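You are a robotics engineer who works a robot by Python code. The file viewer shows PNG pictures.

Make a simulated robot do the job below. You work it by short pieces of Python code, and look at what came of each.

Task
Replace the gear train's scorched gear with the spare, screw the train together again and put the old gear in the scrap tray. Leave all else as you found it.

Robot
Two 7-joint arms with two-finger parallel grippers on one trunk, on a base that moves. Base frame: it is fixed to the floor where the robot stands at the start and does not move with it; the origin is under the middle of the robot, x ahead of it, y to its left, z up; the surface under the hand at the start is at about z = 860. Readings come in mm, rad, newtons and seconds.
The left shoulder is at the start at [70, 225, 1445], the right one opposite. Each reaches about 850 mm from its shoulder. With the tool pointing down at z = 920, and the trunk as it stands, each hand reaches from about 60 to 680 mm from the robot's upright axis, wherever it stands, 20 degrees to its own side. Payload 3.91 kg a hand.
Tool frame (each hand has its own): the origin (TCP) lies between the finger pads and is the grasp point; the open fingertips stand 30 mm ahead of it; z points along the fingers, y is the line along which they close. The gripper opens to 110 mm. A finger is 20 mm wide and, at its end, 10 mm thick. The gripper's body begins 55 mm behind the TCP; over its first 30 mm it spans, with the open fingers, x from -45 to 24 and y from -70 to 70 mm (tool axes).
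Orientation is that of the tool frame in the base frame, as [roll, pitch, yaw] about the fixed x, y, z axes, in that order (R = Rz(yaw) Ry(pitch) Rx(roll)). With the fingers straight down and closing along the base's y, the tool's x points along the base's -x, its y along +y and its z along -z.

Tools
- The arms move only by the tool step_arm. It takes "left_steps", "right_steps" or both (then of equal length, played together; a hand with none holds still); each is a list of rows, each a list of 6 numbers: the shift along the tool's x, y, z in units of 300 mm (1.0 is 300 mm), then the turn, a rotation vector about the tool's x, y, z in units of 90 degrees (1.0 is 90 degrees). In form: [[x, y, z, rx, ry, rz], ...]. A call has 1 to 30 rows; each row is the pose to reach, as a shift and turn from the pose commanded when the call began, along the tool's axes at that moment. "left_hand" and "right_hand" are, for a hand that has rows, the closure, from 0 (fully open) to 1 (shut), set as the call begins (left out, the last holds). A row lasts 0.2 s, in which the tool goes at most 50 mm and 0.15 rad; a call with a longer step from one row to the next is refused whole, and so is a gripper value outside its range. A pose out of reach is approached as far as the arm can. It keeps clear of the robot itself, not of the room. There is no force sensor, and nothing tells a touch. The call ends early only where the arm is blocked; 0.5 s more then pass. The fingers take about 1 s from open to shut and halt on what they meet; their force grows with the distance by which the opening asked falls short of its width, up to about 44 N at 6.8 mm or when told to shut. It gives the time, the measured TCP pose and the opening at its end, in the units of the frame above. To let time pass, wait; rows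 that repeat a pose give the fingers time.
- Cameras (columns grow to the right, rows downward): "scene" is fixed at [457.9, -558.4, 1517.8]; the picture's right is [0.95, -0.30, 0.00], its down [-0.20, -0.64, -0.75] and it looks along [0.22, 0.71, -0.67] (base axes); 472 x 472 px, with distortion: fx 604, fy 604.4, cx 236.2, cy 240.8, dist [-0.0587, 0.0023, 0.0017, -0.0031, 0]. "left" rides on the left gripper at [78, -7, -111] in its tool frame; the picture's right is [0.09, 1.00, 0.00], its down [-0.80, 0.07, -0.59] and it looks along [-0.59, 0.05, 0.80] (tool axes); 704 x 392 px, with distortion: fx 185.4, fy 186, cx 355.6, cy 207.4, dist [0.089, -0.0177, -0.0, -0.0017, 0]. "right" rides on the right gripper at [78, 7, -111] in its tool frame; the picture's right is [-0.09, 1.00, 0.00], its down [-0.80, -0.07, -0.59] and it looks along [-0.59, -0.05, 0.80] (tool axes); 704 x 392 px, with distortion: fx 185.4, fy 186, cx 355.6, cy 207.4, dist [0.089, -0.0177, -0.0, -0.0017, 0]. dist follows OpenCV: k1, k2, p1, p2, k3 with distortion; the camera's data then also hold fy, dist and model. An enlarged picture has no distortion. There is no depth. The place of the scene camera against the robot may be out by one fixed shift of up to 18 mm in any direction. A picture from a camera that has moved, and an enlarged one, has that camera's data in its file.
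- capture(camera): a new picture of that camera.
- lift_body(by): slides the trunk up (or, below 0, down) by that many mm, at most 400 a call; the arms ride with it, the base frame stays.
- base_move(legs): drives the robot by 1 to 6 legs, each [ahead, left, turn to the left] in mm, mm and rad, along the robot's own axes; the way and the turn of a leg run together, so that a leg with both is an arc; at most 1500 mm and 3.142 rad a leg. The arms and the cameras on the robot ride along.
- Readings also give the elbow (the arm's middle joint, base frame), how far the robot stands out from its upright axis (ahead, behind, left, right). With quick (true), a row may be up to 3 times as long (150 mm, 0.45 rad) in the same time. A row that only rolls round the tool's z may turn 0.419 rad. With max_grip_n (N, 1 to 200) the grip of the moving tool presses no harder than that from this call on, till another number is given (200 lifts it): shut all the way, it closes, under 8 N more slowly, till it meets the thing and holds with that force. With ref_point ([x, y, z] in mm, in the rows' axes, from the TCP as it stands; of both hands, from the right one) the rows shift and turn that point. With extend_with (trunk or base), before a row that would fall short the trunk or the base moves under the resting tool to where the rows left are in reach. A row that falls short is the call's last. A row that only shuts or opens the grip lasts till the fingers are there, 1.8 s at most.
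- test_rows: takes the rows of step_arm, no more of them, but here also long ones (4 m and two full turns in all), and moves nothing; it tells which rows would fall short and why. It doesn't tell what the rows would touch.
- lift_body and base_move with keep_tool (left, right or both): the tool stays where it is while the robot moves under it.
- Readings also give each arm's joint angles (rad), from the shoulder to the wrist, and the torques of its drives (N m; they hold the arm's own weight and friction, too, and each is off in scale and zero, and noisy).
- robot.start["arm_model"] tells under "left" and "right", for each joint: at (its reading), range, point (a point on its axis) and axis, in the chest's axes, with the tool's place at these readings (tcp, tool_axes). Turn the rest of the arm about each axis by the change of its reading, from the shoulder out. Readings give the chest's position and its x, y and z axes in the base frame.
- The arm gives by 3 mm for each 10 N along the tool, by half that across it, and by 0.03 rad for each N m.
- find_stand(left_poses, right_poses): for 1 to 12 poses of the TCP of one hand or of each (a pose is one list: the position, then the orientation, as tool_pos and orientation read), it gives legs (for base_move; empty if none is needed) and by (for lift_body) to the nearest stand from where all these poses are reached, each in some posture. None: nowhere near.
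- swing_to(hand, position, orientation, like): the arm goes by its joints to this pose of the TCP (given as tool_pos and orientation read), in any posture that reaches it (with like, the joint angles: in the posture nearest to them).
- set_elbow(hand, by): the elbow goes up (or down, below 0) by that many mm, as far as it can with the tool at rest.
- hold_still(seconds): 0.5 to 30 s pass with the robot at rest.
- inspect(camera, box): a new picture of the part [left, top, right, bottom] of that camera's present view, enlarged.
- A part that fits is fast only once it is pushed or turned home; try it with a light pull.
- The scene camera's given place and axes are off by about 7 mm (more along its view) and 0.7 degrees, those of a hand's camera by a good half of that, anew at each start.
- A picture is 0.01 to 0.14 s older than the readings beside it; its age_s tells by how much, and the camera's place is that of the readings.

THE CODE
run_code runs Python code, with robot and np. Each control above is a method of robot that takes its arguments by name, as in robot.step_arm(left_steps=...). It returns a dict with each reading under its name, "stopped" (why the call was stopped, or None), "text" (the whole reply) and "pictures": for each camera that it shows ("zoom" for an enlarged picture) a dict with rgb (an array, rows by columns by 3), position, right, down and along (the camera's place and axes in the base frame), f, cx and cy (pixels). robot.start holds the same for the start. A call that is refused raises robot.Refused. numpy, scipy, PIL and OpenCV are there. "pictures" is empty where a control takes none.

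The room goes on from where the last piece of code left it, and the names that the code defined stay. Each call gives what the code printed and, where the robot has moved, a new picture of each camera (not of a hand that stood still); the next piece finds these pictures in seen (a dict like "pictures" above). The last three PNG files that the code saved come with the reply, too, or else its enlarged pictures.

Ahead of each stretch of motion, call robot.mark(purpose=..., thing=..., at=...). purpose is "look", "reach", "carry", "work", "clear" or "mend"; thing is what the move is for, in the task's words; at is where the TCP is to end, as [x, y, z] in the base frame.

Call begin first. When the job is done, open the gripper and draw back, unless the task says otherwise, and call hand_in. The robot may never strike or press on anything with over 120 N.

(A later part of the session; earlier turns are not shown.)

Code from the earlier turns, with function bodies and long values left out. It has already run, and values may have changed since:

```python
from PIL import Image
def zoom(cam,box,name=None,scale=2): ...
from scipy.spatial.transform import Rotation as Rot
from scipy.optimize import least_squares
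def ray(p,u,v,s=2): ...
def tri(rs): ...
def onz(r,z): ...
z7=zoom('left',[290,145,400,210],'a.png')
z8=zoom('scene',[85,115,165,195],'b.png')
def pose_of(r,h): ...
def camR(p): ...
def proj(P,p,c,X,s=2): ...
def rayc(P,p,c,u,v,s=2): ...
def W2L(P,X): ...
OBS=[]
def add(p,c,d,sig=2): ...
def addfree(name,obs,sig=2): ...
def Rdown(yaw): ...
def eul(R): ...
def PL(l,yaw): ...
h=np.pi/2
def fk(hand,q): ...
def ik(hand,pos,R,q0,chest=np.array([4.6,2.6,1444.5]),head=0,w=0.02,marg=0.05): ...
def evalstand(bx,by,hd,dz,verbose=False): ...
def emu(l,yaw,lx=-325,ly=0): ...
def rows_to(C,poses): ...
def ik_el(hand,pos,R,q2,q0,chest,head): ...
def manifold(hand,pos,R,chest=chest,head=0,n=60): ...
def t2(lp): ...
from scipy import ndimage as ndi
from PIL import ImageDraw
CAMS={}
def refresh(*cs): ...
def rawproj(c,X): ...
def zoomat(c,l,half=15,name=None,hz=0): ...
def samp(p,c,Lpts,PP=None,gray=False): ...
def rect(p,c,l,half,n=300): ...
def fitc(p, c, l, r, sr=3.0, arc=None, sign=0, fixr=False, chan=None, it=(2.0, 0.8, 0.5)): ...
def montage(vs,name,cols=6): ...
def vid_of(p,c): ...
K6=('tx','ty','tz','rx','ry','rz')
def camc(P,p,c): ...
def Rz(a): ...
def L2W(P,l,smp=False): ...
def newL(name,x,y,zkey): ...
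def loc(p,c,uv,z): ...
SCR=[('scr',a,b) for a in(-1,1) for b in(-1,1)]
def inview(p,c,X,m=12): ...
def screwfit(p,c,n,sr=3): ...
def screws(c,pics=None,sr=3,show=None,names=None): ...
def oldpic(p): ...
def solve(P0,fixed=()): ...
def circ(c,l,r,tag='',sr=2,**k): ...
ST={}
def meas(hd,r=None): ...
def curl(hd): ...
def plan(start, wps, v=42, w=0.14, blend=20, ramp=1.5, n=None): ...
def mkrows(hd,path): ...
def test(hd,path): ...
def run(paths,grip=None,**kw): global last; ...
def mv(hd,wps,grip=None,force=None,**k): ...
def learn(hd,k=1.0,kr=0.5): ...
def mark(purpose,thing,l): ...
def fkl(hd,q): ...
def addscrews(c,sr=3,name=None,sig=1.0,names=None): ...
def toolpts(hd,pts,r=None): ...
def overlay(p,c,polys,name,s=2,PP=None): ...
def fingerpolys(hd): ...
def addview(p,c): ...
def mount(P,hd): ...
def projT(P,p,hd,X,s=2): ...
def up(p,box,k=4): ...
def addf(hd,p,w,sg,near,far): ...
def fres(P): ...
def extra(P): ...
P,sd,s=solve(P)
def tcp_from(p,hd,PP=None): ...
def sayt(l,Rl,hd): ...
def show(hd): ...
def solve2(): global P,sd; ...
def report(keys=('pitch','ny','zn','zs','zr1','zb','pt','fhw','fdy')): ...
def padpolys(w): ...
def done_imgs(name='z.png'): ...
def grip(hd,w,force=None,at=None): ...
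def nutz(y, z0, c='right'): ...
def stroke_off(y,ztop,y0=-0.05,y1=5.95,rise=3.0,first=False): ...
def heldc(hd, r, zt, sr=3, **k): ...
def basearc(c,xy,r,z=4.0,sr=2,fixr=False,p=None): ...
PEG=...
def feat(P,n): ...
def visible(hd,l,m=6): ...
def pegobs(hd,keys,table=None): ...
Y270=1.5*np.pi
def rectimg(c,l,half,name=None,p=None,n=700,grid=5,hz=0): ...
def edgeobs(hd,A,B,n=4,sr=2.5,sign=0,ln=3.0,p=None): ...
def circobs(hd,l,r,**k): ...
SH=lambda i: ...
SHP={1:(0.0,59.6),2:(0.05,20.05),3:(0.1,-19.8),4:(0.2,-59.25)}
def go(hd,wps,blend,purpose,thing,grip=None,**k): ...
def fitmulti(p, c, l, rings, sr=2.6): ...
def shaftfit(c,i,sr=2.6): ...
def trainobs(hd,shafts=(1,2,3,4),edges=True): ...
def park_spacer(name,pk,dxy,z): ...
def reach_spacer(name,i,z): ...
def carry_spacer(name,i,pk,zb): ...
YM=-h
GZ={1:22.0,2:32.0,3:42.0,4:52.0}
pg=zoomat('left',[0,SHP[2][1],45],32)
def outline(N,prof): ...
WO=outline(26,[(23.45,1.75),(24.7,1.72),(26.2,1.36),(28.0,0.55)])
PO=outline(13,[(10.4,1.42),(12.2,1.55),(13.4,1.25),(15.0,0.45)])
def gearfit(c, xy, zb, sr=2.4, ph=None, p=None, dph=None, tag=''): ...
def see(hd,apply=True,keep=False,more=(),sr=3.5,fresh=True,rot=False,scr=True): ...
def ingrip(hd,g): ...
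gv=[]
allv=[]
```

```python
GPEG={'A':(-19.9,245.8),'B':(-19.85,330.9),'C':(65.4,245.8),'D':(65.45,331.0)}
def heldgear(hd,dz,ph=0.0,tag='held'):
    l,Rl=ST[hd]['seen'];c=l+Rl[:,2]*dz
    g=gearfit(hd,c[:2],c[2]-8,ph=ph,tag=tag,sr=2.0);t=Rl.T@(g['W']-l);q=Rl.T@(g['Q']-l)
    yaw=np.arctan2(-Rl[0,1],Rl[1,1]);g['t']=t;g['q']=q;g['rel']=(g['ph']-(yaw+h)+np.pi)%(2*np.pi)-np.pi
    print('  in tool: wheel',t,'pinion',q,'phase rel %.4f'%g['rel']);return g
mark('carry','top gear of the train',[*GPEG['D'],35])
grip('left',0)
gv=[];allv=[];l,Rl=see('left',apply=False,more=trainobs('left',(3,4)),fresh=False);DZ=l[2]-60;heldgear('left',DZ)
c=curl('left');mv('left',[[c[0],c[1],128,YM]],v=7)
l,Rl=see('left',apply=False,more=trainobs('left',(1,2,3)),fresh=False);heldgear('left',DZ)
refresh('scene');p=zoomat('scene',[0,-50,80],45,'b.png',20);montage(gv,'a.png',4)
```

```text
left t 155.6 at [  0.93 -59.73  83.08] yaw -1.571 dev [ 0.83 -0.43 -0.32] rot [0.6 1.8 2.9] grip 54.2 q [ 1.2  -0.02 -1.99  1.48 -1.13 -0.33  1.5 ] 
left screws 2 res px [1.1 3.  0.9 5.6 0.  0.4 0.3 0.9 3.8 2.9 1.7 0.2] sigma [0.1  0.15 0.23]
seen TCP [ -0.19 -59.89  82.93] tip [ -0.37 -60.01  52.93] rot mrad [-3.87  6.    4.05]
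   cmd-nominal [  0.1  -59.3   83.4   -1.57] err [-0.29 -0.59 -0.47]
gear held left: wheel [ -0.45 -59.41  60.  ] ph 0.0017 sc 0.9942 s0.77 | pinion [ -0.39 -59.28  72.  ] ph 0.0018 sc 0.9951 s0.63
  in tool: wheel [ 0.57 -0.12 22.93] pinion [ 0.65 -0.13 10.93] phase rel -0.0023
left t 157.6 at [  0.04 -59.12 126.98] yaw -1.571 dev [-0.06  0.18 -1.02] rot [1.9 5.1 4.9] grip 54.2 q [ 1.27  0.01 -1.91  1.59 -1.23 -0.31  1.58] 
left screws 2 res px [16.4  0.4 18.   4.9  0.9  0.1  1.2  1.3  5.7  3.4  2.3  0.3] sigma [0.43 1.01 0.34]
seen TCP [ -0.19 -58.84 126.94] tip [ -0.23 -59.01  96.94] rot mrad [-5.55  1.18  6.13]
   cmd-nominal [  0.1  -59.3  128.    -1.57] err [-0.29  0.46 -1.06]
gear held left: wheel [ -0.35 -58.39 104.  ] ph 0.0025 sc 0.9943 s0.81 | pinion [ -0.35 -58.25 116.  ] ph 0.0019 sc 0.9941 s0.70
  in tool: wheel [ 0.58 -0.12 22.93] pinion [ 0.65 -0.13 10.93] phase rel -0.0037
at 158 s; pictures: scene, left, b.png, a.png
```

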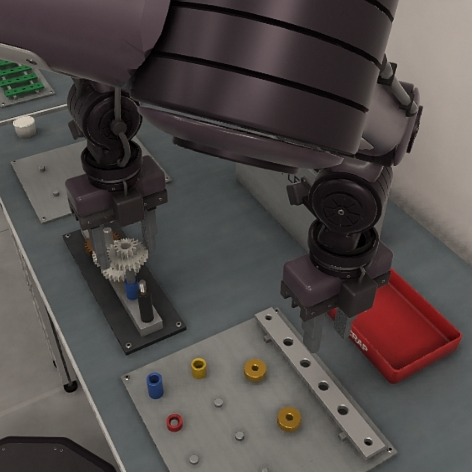

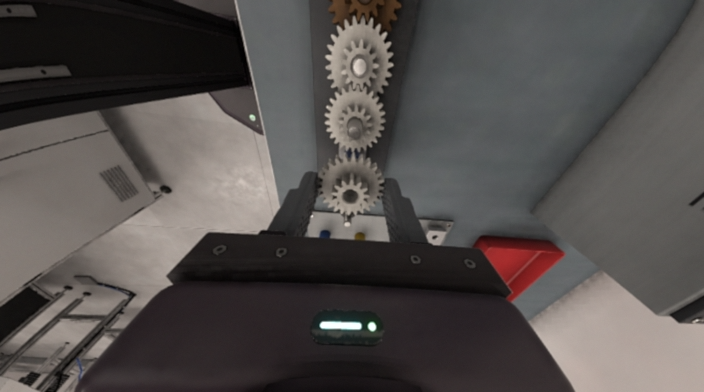

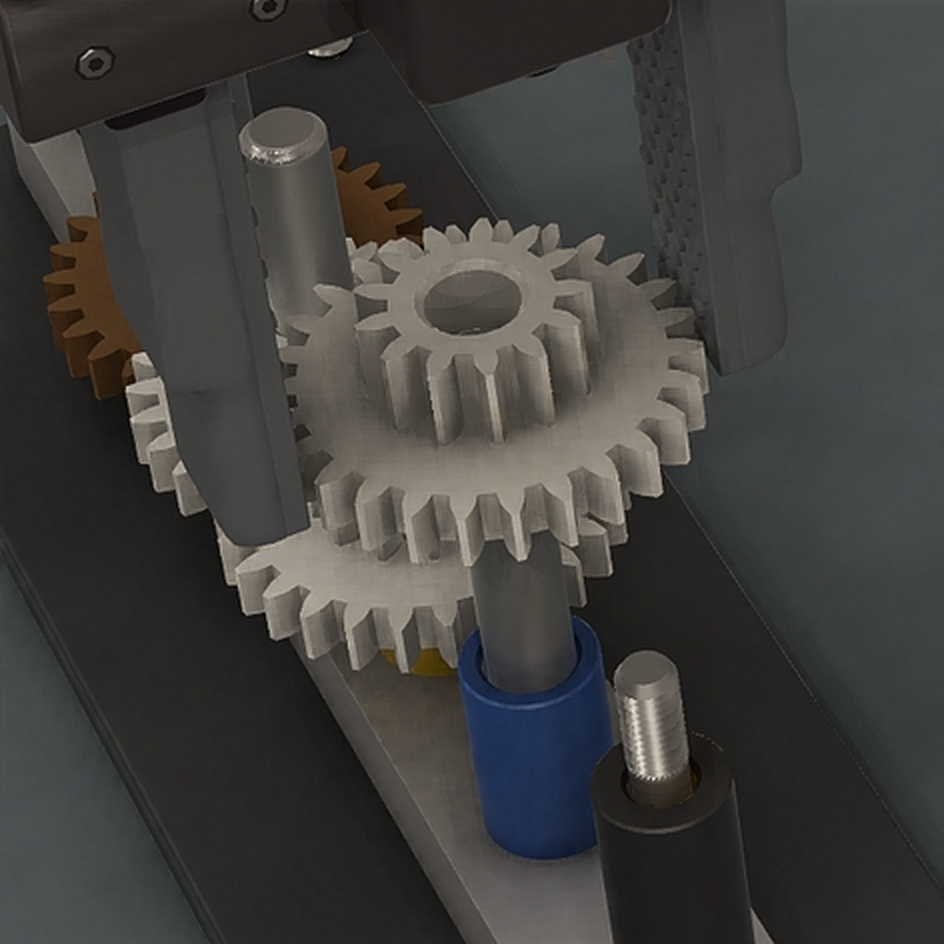

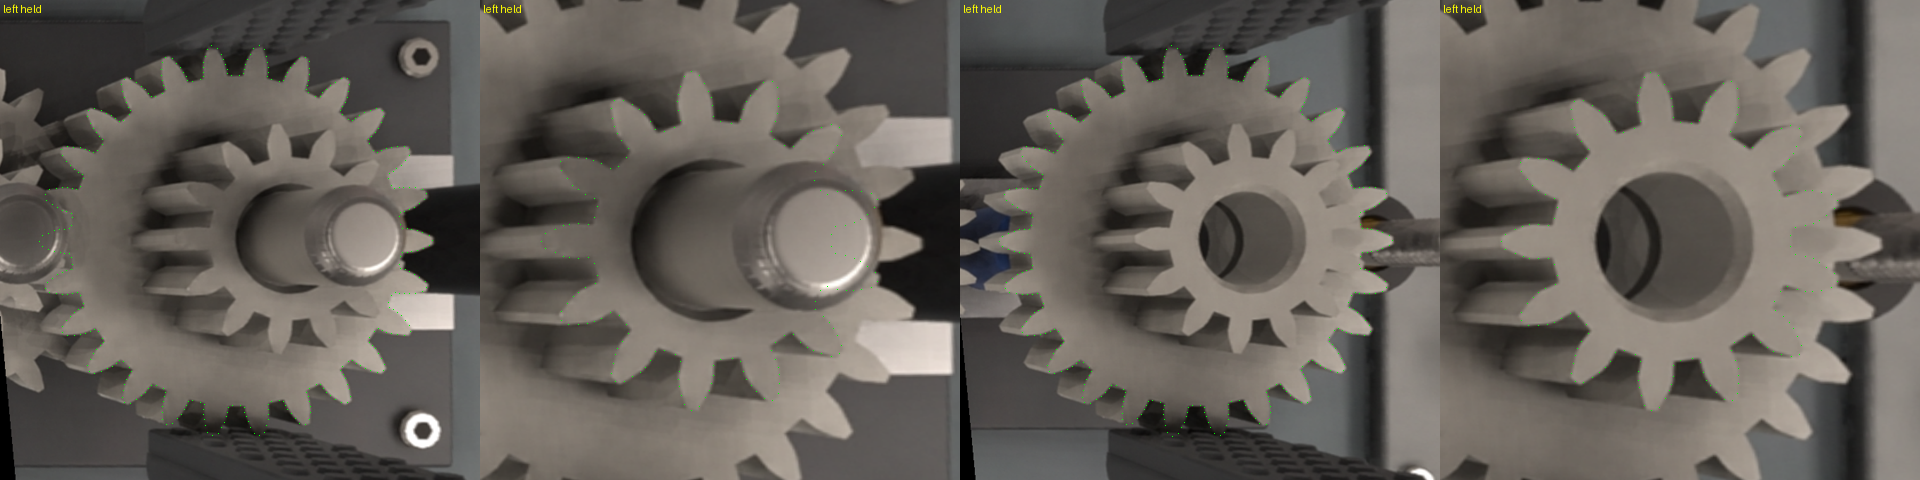

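```python
def heldgear(hd,dz=23.5,ph=0.0,tag='held'):
    l,Rl=ST[hd]['seen'];c=l+Rl[:,2]*dz
    g=gearfit(hd,c[:2],c[2]-8,ph=ph,tag=tag,sr=2.0)
    o=W2L(P,camc(P,g['p'],hd)[0]);k=1.002/g['sc'];W=o+(g['W']-o)*k
    Q=o+(g['Q']-o)*(W[2]+12-o[2])/(g['Q'][2]-o[2])
    t=Rl.T@(W-l);q=Rl.T@(Q-l)
    yaw=np.arctan2(-Rl[0,1],Rl[1,1]);g['t']=t;g['q']=q;g['rel']=(g['ph']-(yaw+h)+np.pi)%(2*np.pi)-np.pi
    g['bot']=l+Rl@(t+[0,0,8]);print('  in tool: wheel',t,'pinion',q,'phase rel %.4f'%g['rel'],'underside at',g['bot']);return g
def pegobs(hd,keys,table=None):
    refresh(hd);out=[]
    for k in keys:
        xy=(table or PEG)[k]
        if not visible(hd,[*xy,4]): continue
        p,L,rr=basearc(hd,xy,3.5 if k in 'gh' else 5.45,fixr=True,sr=2.6);out.append((p,('X',*xy,4.0),proj(P,p,hd,L2W(P,L))[0]))
    return out
pk='D';c=curl('left')
go('left',[[c[0],c[1]+8,146,YM],[25,140,146,YM],[*GPEG[pk],110,YM],[*GPEG[pk],53,YM,18]],[8,50,28],'carry','top gear of the train')
gv=[];allv=[];l,Rl=see('left',apply=False,more=pegobs('left','ABC',GPEG),fresh=False);g=heldgear('left');print('peg',GPEG[pk])
montage(allv+[(t,v.resize((240,240))) for t,v in gv],'a.png')
```

```text
left t 161.4 at [ 65.71 331.09  52.48] yaw -1.571 dev [ 0.26  0.09 -0.52] rot [0.4 2.7 4.9] grip 54.2 q [ 1.26  0.99 -2.1   1.61 -0.79 -0.2   0.58] 
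left screws 2 res px [0.2 0.1 3.8] sigma [0.27 0.19 0.21]
seen TCP [ 65.13 330.77  54.11] tip [ 65.09 330.92  24.12] rot mrad [5.13 1.25 3.13]
   cmd-nominal [ 65.45 331.    53.    -1.57] err [-0.32 -0.23  1.11]
gear held left: wheel [ 64.98 331.17  30.62] ph 0.0000 sc 0.9954 s0.73 | pinion [ 65.02 331.12  42.62] ph 0.0003 sc 0.9956 s0.64
  in tool: wheel [-0.24 -0.09 24.38] pinion [-0.27 -0.07 12.38] phase rel -0.0031 underside at [ 64.99 330.7   21.73]
peg (65.45, 331.0)
at 161 s; pictures: scene, left, a.png
```

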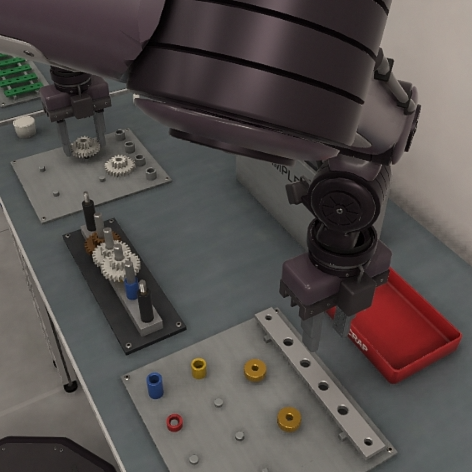

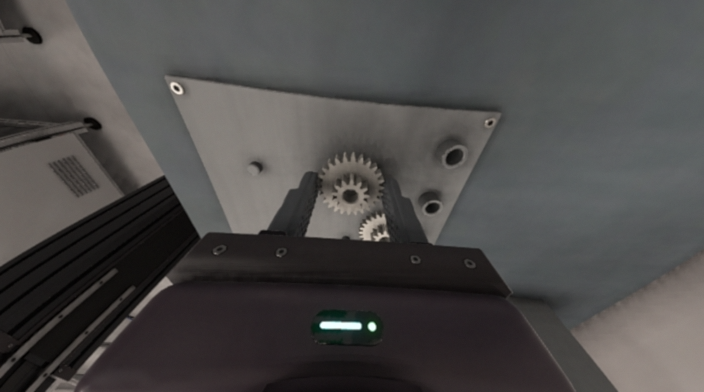

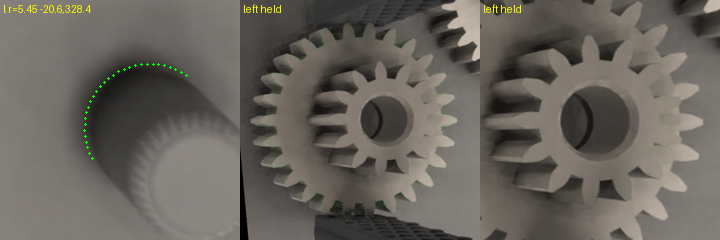

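```python
c=curl('left');mv('left',[[c[0]+0.3,c[1]+0.2,35.5,YM]],v=6)
gv=[];allv=[];l,Rl=see('left',apply=False,more=pegobs('left','ABC',GPEG),fresh=False);g=heldgear('left')
refresh('scene');gs=gearfit('scene',GPEG['D'],4,ph=0)
def tri_gear(g,gs):
    o1=W2L(P,camc(P,g['p'],'left')[0]);o2=W2L(P,camc(P,gs['p'],'scene')[0]);rs=[]
    for k in('W','Q'):
        d1=g[k]-o1;d2=gs[k]-o2;print(k,tri([(o1,d1/np.linalg.norm(d1)),(o2,d2/np.linalg.norm(d2))]))
tri_gear(g,gs)
p=zoomat('scene',[*GPEG['D'],10],35,'b.png')
```

```text
left t 162.8 at [ 66.04 331.22  35.08] yaw -1.571 dev [ 0.29  0.02 -0.42] rot [ 2.3 -1.1  1.9] grip 54.2 q [ 1.22  0.96 -2.1   1.55 -0.74 -0.19  0.57] 
left screws 2 res px [0.  0.  8.4] sigma [0.36 0.09 0.17]
seen TCP [ 64.96 331.32  36.17] tip [ 64.93 331.36   6.17] rot mrad [1.17 0.99 2.68]
   cmd-nominal [ 65.75 331.2   35.5   -1.57] err [-0.79  0.12  0.67]
gear held left: wheel [ 64.83 331.61  12.67] ph -0.0006 sc 0.9965 s0.84 | pinion [ 64.85 331.62  24.67] ph -0.0013 sc 0.9972 s0.65
  in tool: wheel [-0.18 -0.09 24.24] pinion [-0.2  -0.08 12.24] phase rel -0.0033 underside at [ 64.83 331.18   3.93]
gear  scene: wheel [ 65.01 331.54  12.  ] ph -0.0024 sc 1.0051 s0.53 | pinion [ 65.04 331.58  24.  ] ph -0.0005 sc 1.0063 s0.55
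W (array([ 64.89, 331.29,  12.16]), [0.1, 0.1])
Q (array([ 64.91, 331.29,  24.19]), [0.1, 0.1])
at 163 s; pictures: scene, left, b.png
```

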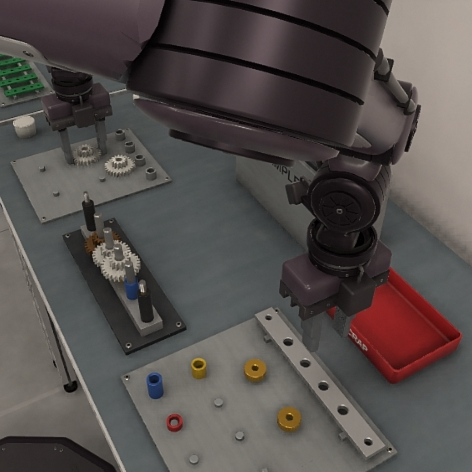

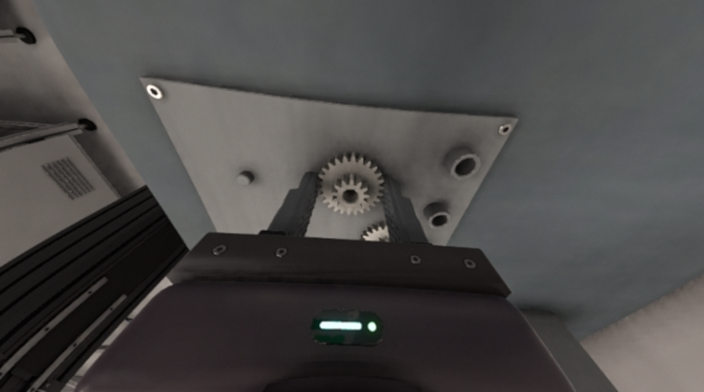

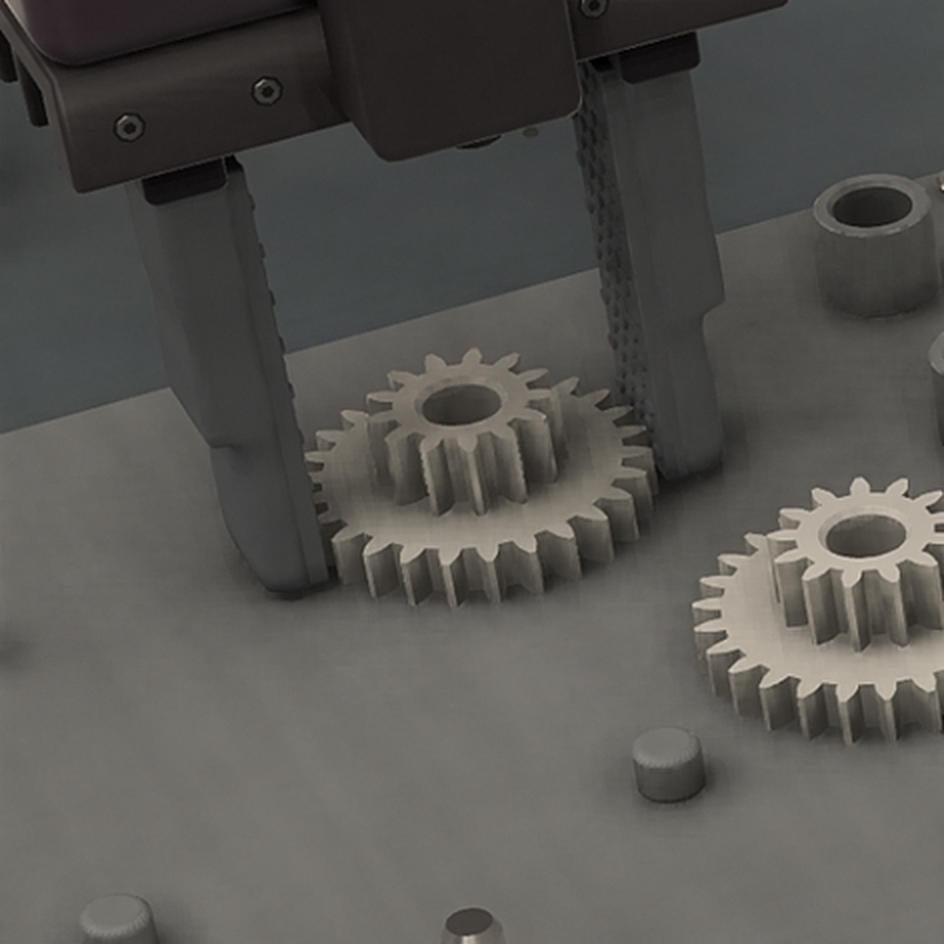

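```python
GPARK={4:dict(pk='D',cmd=curl('left'))}
def reach_gear(i,hd='left',yaw=None):
    yaw=YM if yaw is None else yaw
    c=curl(hd)
    go(hd,[[c[0],c[1],c[2]+50,yaw],[c[0]*0.5,180,146,yaw],[*SHP[i],146,yaw],[*SHP[i],GZ[i]+31.0,yaw,15]],[22,45,25],'reach','gear %d of the train'%i)
    return look_gear(i,hd)
def look_gear(i,hd='left'):
    gv.clear();allv.clear();l,Rl=see(hd,apply=False,more=trainobs(hd,[k for k in (i-1,i,i+1) if 1<=k<=4]),fresh=False)
    g=gearfit(hd,SHP[i],GZ[i],ph=0)
    o=W2L(P,camc(P,g['p'],hd)[0]);W=o+(g['W']-o)*1.001/g['sc'];t=Rl.T@(W-l);g['t']=t
    print('gear in tool (by scale)',t,' (by landmarks)',Rl.T@(g['W']-l));montage(allv+[(t_,v.resize((240,240))) for t_,v in gv],'a.png');return g
mark('clear','top gear of the train',curl('left'));grip('left',68)
g=reach_gear(3)
```

```text
left t 163.8 at [ 66.32 330.64  34.58] yaw -1.571 dev [ 0.57 -0.56 -0.92] rot [-0.4  1.6  1.9] grip 68.6 q [ 1.22  0.96 -2.1   1.55 -0.74 -0.19  0.57] 
left t 168.0 at [  2.22 -19.84  73.48] yaw -1.571 dev [ 2.12 -0.04  0.48] rot [-0.4  1.6  1.9] grip 68.6 q [ 1.16  0.12 -1.97  1.55 -1.12 -0.4   1.42] 
left screws 0 res px [ 1.   1.   0.2  0.4  0.3  1.2 12.   0.2 14.   0.3] sigma [0.08 0.14 0.26]
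seen TCP [  0.33 -19.69  74.37] tip [  0.33 -19.61  44.37] rot mrad [2.56 0.07 3.39]
   cmd-nominal [  0.1  -19.8   73.    -1.57] err [0.23 0.11 1.37]
gear  left: wheel [ -0.03 -19.42  50.  ] ph -0.0014 sc 1.0038 s0.74 | pinion [ -0.07 -19.46  62.  ] ph -0.0011 sc 1.0079 s0.65
gear in tool (by scale) [ 0.43 -0.37 24.  ]  (by landmarks) [ 0.21 -0.36 24.37]
at 168 s; pictures: scene, left, a.png
```

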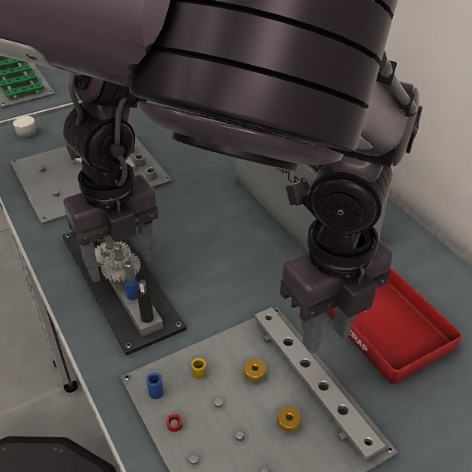

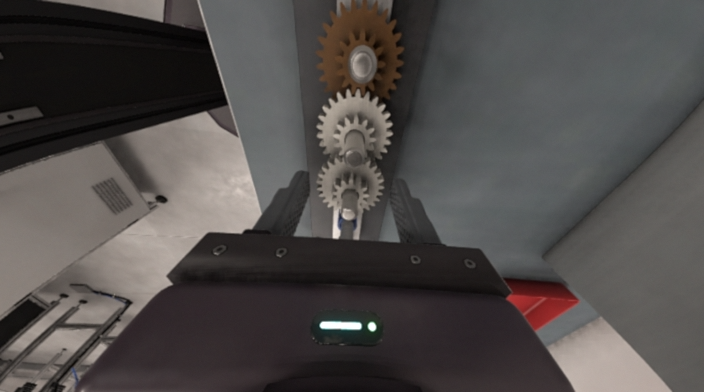

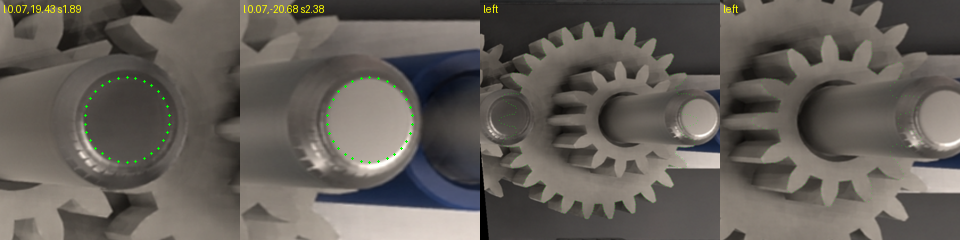

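```python
def heldgear(hd,dz=24,ph=0.0,tag='held'):
    l,Rl=ST[hd]['seen'];c=l+Rl[:,2]*dz
    g=gearfit(hd,c[:2],c[2]-8,ph=ph,tag=tag,sr=2.0)
    o=W2L(P,camc(P,g['p'],hd)[0]);k=1.001/g['sc'];W=o+(g['W']-o)*k
    Q=o+(g['Q']-o)*(W[2]+12-o[2])/(g['Q'][2]-o[2])
    t=Rl.T@(W-l);q=Rl.T@(Q-l)
    yaw=np.arctan2(-Rl[0,1],Rl[1,1]);g['t']=t;g['q']=q;g['rel']=(g['ph']-(yaw+h)+np.pi)%(2*np.pi)-np.pi
    g['bot']=l+Rl@(t+[0,0,8]);print('  in tool: wheel',t,'pinion',q,'phase rel %.4f'%g['rel'],'underside at',g['bot']);return g
def take_gear(i,pk,d):
    mark('carry','gear %d of the train'%i,[*GPEG[pk],35]);c=curl('left')+np.r_[d,0]
    grip('left',0,at=c)
    mv('left',[[c[0],c[1],126,YM]],v=8)
    refresh('scene');zoomat('scene',[0,SHP[i][1],70],50,'b.png',25)
def to_peg(i,pk,others):
    c=curl('left')
    go('left',[[c[0],c[1]+6,146,YM],[GPEG[pk][0]*0.4,150,146,YM],[*GPEG[pk],105,YM],[*GPEG[pk],52,YM,18]],[8,45,28],'carry','gear %d of the train'%i)
    gv.clear();allv.clear();l,Rl=see('left',apply=False,more=pegobs('left',others,GPEG),fresh=False);g=heldgear('left');print('peg',GPEG[pk])
    montage(allv+[(t,v.resize((240,240))) for t,v in gv],'a.png');return g
take_gear(3,'B',[-0.3,0.1,-0.7])
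```

```text
left t 169.4 at [  0.32 -19.62  72.08] yaw -1.571 dev [ 0.52  0.08 -0.22] rot [ 1.  -4.5  4.9] grip 54.2 q [ 1.16  0.12 -1.97  1.55 -1.11 -0.41  1.42] 
left t 171.5 at [  0.88 -19.43 125.78] yaw -1.571 dev [ 1.08  0.27 -0.22] rot [ 0.6 -2.5  4.9] grip 54.2 q [ 1.25  0.15 -1.9   1.7  -1.23 -0.37  1.54]
at 172 s; pictures: scene, left, b.png
```

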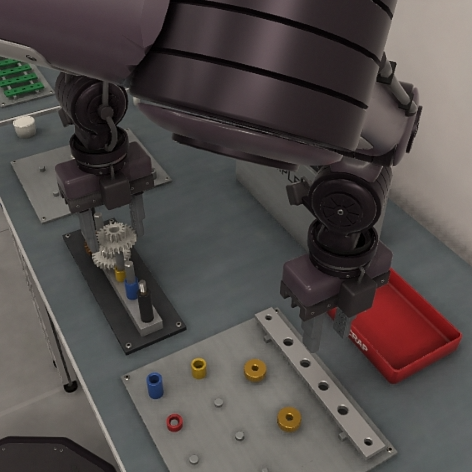

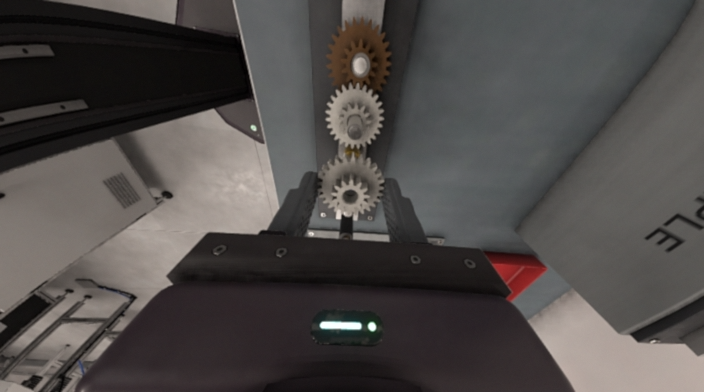

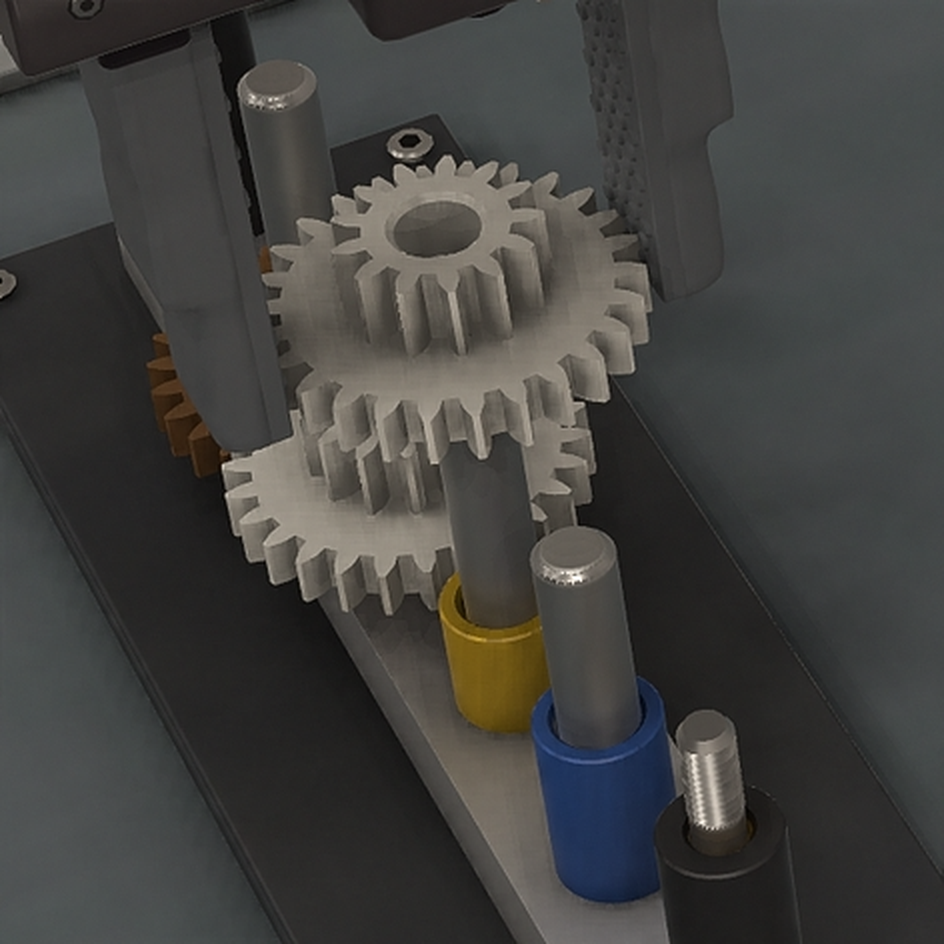

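```python
g=to_peg(3,'B','AC')
```

```text
left t 175.1 at [-20.04 330.39  51.98] yaw -1.571 dev [-0.19 -0.51 -0.02] rot [ 0.1 -0.6  3.9] grip 54.2 q [ 1.2   1.17 -2.15  1.84 -0.68 -0.35  0.55] 
left screws 2 res px [0. 0.] sigma [0.24 0.17 0.48]
seen TCP [-20.2  330.77  52.74] tip [-20.23 330.72  22.74] rot mrad [-1.61  1.    1.68]
   cmd-nominal [-19.85 330.9   52.    -1.57] err [-0.35 -0.13  0.74]
gear held left: wheel [-20.3  330.41  28.74] ph 0.0049 sc 1.0072 s0.68 | pinion [-20.29 330.4   40.74] ph 0.0049 sc 1.0091 s0.64
  in tool: wheel [ 0.17 -0.1  23.18] pinion [ 0.18 -0.1  11.18] phase rel 0.0032 underside at [-20.32 330.89  21.56]
peg (-19.85, 330.9)
at 175 s; pictures: scene, left, a.png
```

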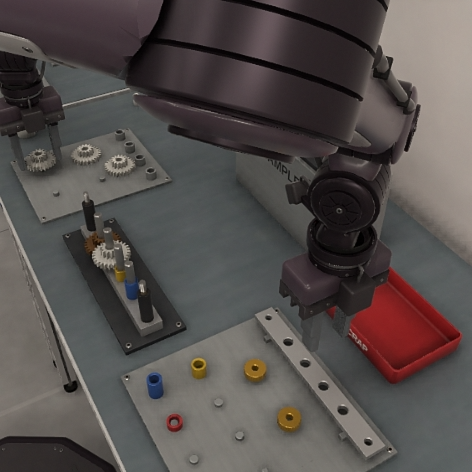

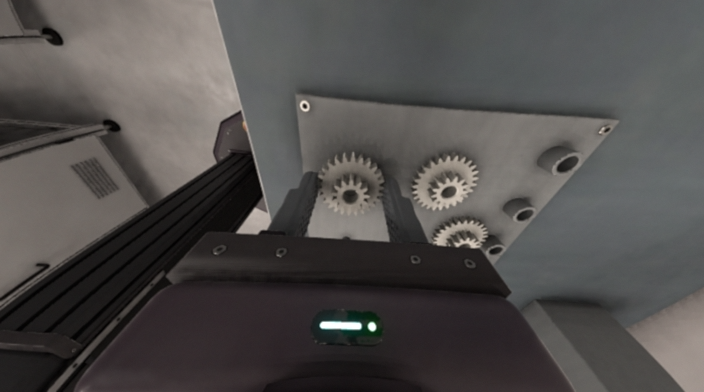

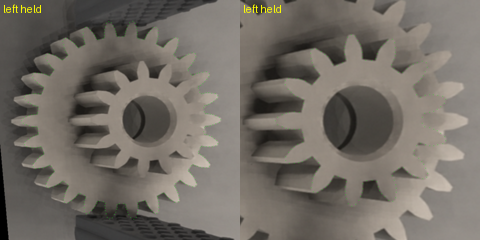

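```python
def park_gear(i,pk,g,others=''):
    c=curl('left');d=(np.array(GPEG[pk])-g['bot'][:2])*0.8
    mv('left',[[c[0]+d[0],c[1]+d[1],c[2]-5,YM],[c[0]+d[0],c[1]+d[1],c[2]-(g['bot'][2]-4.2),YM]],v=6,blend=3)
    gv.clear();allv.clear();l,Rl=see('left',apply=False,more=pegobs('left',others,GPEG),fresh=False);g2=heldgear('left')
    if g2['bot'][2]>5.5 or abs(g2['t'][2]-g['t'][2])>0.6: raise RuntimeError('not seated')
    GPARK[i]=dict(pk=pk,cmd=curl('left'),bot=g2['bot'],t=g2['t'])
    mark('clear','gear %d of the train'%i,curl('left'));grip('left',68)
park_gear(3,'B',g)
ST['left']['e']=ST['left']['e']+Rz(P['a'])@np.array([0,0,0.8])
g=reach_gear(2)
```

```text
left t 176.3 at [-17.85 330.1   35.38] yaw -1.571 dev [ 1.62 -0.8   0.75] rot [-1.8 -1.   3.9] grip 54.2 q [ 1.16  1.13 -2.16  1.78 -0.64 -0.34  0.54] 
left screws 2 res px [0. 0.] sigma [0.19 0.13 0.46]
seen TCP [-20.17 330.98  35.25] tip [-20.14 330.93   5.25] rot mrad [-1.67 -1.02  2.05]
   cmd-nominal [-19.47 330.91  34.64  -1.57] err [-0.7   0.08  0.61]
gear held left: wheel [-20.23 330.61  11.25] ph 0.0045 sc 1.0083 s0.81 | pinion [-20.27 330.62  23.25] ph 0.0035 sc 1.0100 s0.63
  in tool: wheel [ 0.25 -0.1  23.03] pinion [ 0.29 -0.13 11.03] phase rel 0.0025 underside at [-20.24 331.18   4.22]
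left t 177.1 at [-17.7  329.87  35.08] yaw -1.571 dev [ 1.77 -1.04  0.45] rot [-2.3  1.1  3.9] grip 68.7 q [ 1.16  1.13 -2.16  1.78 -0.64 -0.34  0.54] 
left t 181.3 at [ 1.2  19.34 61.18] yaw -1.571 dev [ 1.15 -0.71 -1.82] rot [-0.4  1.6  3.9] grip 68.7 q [ 1.14  0.25 -1.98  1.62 -1.07 -0.44  1.35] 
left screws 1 res px [ 0.4  0.7  0.5  0.2  0.2  1.2 12.3 22.   3. ] sigma [0.09 0.1  0.36]
seen TCP [-0.12 19.52 62.75] tip [-0.09 19.41 32.75] rot mrad [-3.61 -0.91  2.02]
   cmd-nominal [ 0.05 20.05 63.   -1.57] err [-0.17 -0.53 -0.25]
gear  left: wheel [-0.33 20.08 40.  ] ph -0.0174 sc 1.0021 s0.73 | pinion [-0.4  20.12 52.  ] ph -0.0178 sc 1.0033 s0.60
gear in tool (by scale) [ 0.73 -0.24 22.6 ]  (by landmarks) [ 0.64 -0.24 22.75]
at 181 s; pictures: scene, left, a.png
```

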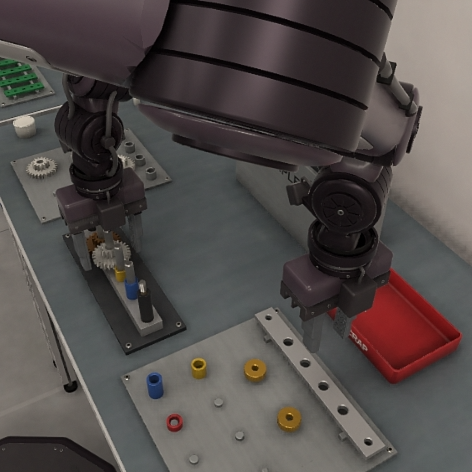

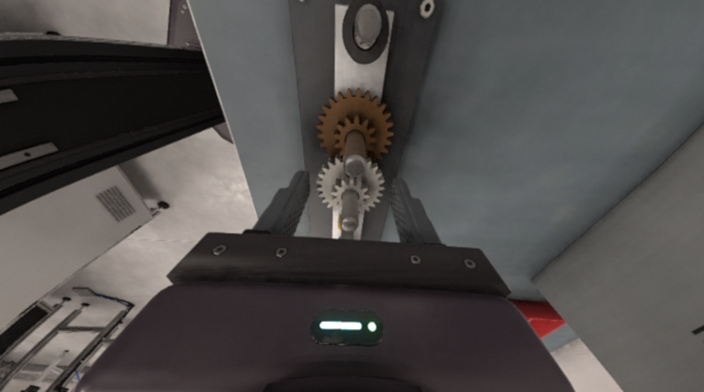

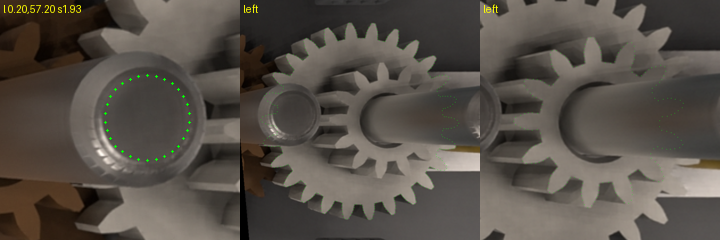

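```python
take_gear(2,'A',[-0.15,0.5,0.2])
```

```text
left t 182.8 at [ 0.94 18.68 61.58] yaw -1.571 dev [ 1.04 -1.87 -1.62] rot [3.5 2.4 3.9] grip 54.4 q [ 1.14  0.25 -1.98  1.62 -1.07 -0.44  1.35] 
left t 185.7 at [  1.2   20.27 123.48] yaw -1.571 dev [ 1.3  -0.28 -2.52] rot [3.1 4.4 3.9] grip 54.4 q [ 1.23  0.29 -1.89  1.79 -1.23 -0.41  1.48]
at 186 s; pictures: scene, left, b.png
```

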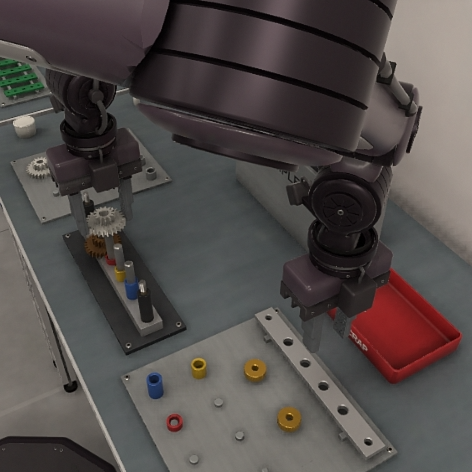

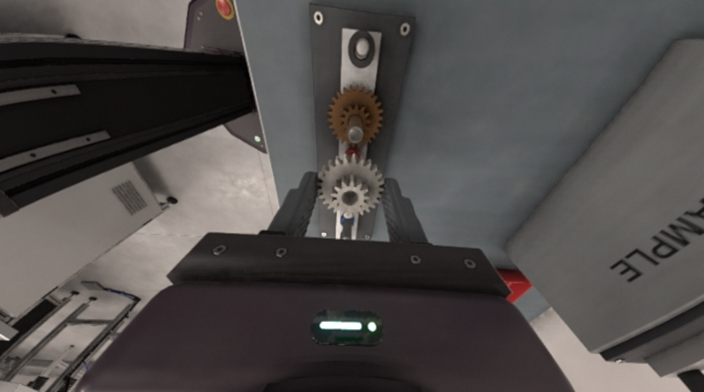

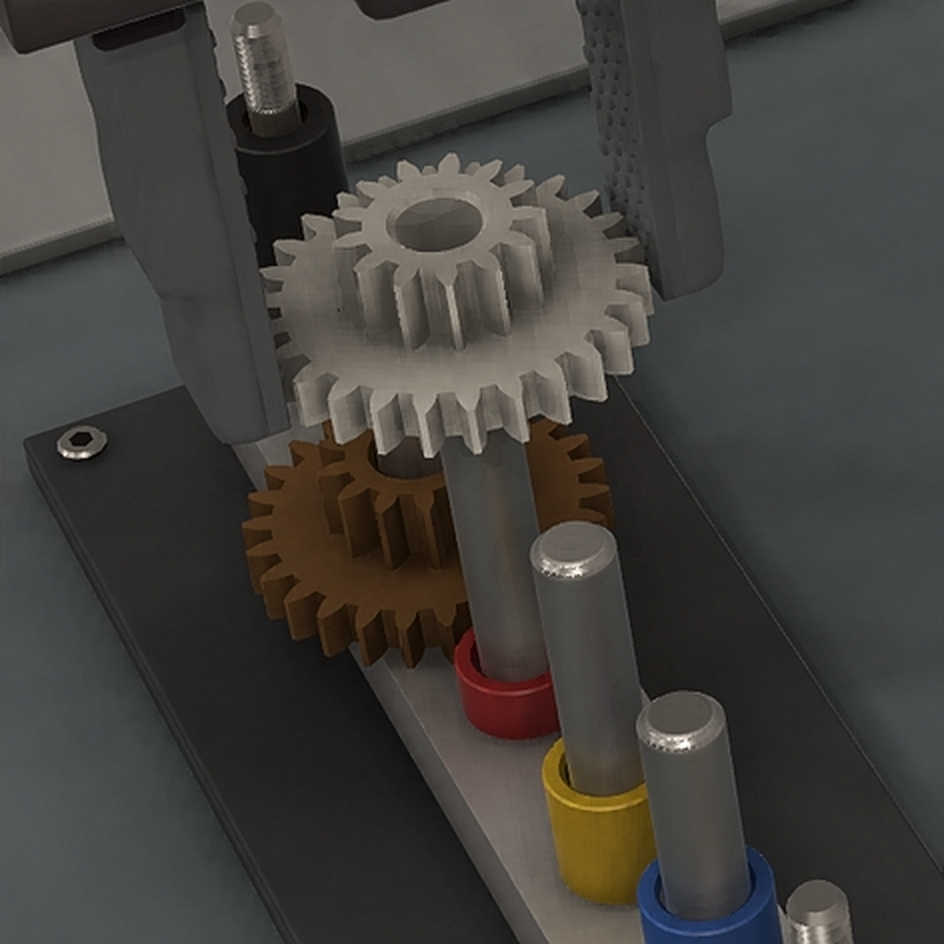

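```python
see('left',apply=False,keep=True)
for sg in (-1,1): print([round(a[4],2) for a in edgeobs('left',[sg*P['pw'],0,P['pt']],[sg*P['pw'],120,P['pt']],7,sign=sg,sr=0.8)])
g=to_peg(2,'A','C')
```

```text
left screws 2 res px [0.1 0.1] sigma [0.39 0.34 0.43]
seen TCP [  0.    20.93 125.75] tip [-0.13 21.07 95.75] rot mrad [4.35 4.65 2.  ]
   cmd-nominal [ -0.1   20.55 126.    -1.57] err [ 0.1   0.38 -0.25]
[np.float64(-0.2), np.float64(-0.15), np.float64(-0.15), np.float64(-0.15), np.float64(-0.2), np.float64(-0.25), np.float64(-0.25)]
[np.float64(-0.1), np.float64(0.75), np.float64(0.75), np.float64(0.75), np.float64(0.75), np.float64(0.75), np.float64(-0.15)]
left t 188.7 at [-19.   245.29  50.58] yaw -1.571 dev [ 0.9  -0.51 -1.42] rot [1.2 3.9 3.9] grip 54.4 q [ 1.16  0.96 -2.09  1.88 -0.78 -0.46  0.79] 
left screws 1 res px [0.1 0.5] sigma [0.23 0.23 0.24]
seen TCP [-20.6  246.65  52.1 ] tip [-20.78 246.71  22.1 ] rot mrad [1.99 5.91 4.  ]
   cmd-nominal [-19.9  245.8   52.    -1.57] err [-0.7   0.85  0.1 ]
gear held left: wheel [-20.82 245.38  28.1 ] ph -0.0085 sc 1.0088 s0.70 | pinion [-20.67 245.27  40.1 ] ph -0.0082 sc 1.0099 s0.67
  in tool: wheel [-0.7  -0.11 22.96] pinion [-0.72 -0.03 10.96] phase rel -0.0125 underside at [-20.89 246.02  21.13]
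peg (-19.9, 245.8)
at 189 s; pictures: scene, left, a.png
```

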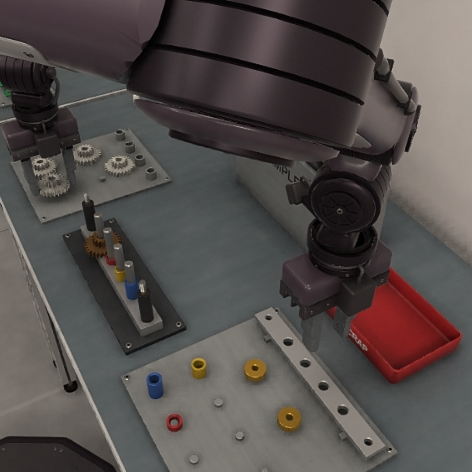

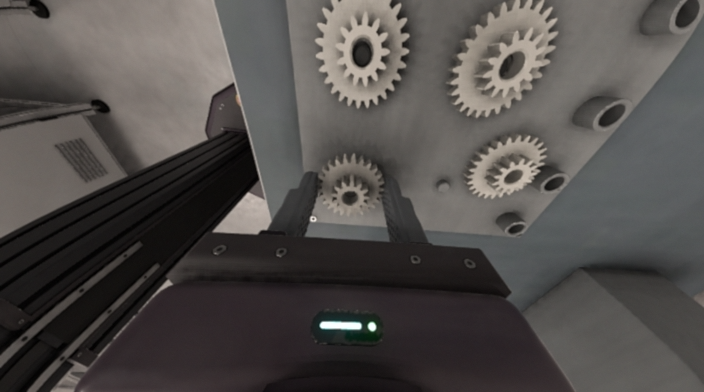

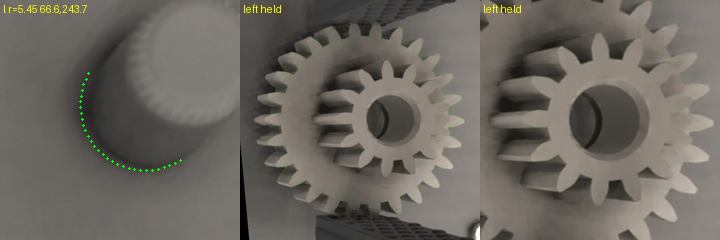

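```python
park_gear(2,'A',g,'C')
def both(pl,pr,purpose,thing,at,grip=None):
    n=max(len(pr),len(pl));pr=list(pr)+[pr[-1]]*(n-len(pr));pl=list(pl)+[pl[-1]]*(n-len(pl))
    t=robot.test_rows(left_steps=mkrows('left',pl)[0],right_steps=mkrows('right',pr)[0])['text']
    if 'every row' not in t: print(t);raise RuntimeError('reach')
    mark(purpose,thing,at);return run({'left':pl,'right':pr},grip)
SPARE=np.array([107.15,266.0]);YS=YM+0.172+3*2*np.pi/13
c=curl('left')
pl=plan(c,[[c[0],c[1],82,YM+0.25],[*SPARE,85,YS-0.1],[*SPARE,36.0,YS,13]],blend=[20,20])
ST['right']['e']=Rz(P['a'])@np.array([0.2,0.6,-0.4])
c=curl('right')
pr=plan(c,[[70,-130,150,Y270],[*SHP[1],148,Y270],[*SHP[1],GZ[1]+31.3,Y270,15]],blend=[50,25])
print(len(pl),len(pr))
both(pl,pr,'reach','scorched gear',pr[-1],{'right':68})
g1=look_gear(1,'right')
l,Rl=see('left',apply=False,more=pegobs('left','C',GPEG),fresh=False);gs=gearfit('left',SPARE,4,ph=0.172);print('spare in tool',Rl.T@(gs['W']-l))
p=zoomat('left',[*SPARE,10],60,'b.png')
```

```text
left t 189.9 at [-18.13 244.58  34.38] yaw -1.571 dev [ 0.98 -1.05 -0.68] rot [1.2 3.9 3.9] grip 54.4 q [ 1.12  0.93 -2.1   1.83 -0.74 -0.46  0.77] 
left screws 1 res px [0.1 0.4] sigma [0.2  0.19 0.2 ]
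seen TCP [-19.87 246.23  35.75] tip [-20.   246.32   5.75] rot mrad [2.97 4.46 5.4 ]
   cmd-nominal [-19.11 245.63  35.07  -1.57] err [-0.76  0.6   0.68]
gear held left: wheel [-20.05 244.97  11.75] ph -0.0075 sc 1.0084 s0.81 | pinion [-19.92 244.87  23.75] ph -0.0068 sc 1.0101 s0.66
  in tool: wheel [-0.74 -0.11 23.01] pinion [-0.75 -0.03 11.01] phase rel -0.0129 underside at [-20.11 245.58   4.74]
left t 190.7 at [-17.2  245.09  34.28] yaw -1.571 dev [ 1.91 -0.54 -0.78] rot [1.2 3.9 3.9] grip 68.2 q [ 1.12  0.93 -2.1   1.83 -0.74 -0.46  0.77] 
16 17
left t 195.1 at [108.7  265.24  34.18] yaw 0.051 dev [ 1.55 -0.76 -1.82] rot [0.7 3.3 0.1] grip 68.5 q [ 1.05  0.8  -1.78  1.43 -0.94 -0.27  2.2 ] 
right t 195.1 at [-1.16 59.3  53.38] yaw 4.712 dev [-1.16 -0.3   0.08] rot [-4.2  4.8 -1.1] grip 68.2 q [ 1.15 -0.04 -2.03  1.39 -1.06 -0.33 -1.7 ] 
right screws 2 res px [0.8 1.3 0.1 0.2 1.1 2.1 0.1 1.7 1.2 1.4] sigma [0.18 0.12 0.21]
seen TCP [-0.04 59.16 53.7 ] tip [-0.14 59.06 23.7 ] rot mrad [-3.31  3.13 -2.33]
   cmd-nominal [ 0.   59.6  53.3   4.71] err [-0.04 -0.44  0.4 ]
gear  right: wheel [-0.02 59.26 30.  ] ph 0.0008 sc 1.0018 s0.68 | pinion [-0.08 59.25 42.  ] ph 0.0003 sc 1.0035 s0.69
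gear in tool (by scale) [ 0.24  0.1  23.6 ]  (by landmarks) [ 0.19  0.1  23.7 ]
left screws 1 res px [0.  0.1] sigma [0.19 0.15 0.45]
seen TCP [106.17 267.05  35.96] tip [106.03 267.09   5.96] rot mrad [ 1.25  4.67 -1.12]
   cmd-nominal [107.15 266.    36.     0.05] err [-0.98  1.05 -0.04]
gear  left: wheel [107.42 266.27  12.  ] ph 0.1720 sc 1.0081 s0.87 | pinion [107.47 266.26  24.  ] ph 0.1723 sc 1.0099 s0.80
spare in tool [-1.32 -0.88 23.95]
at 195 s; pictures: scene, right, left, a.png, b.png
```

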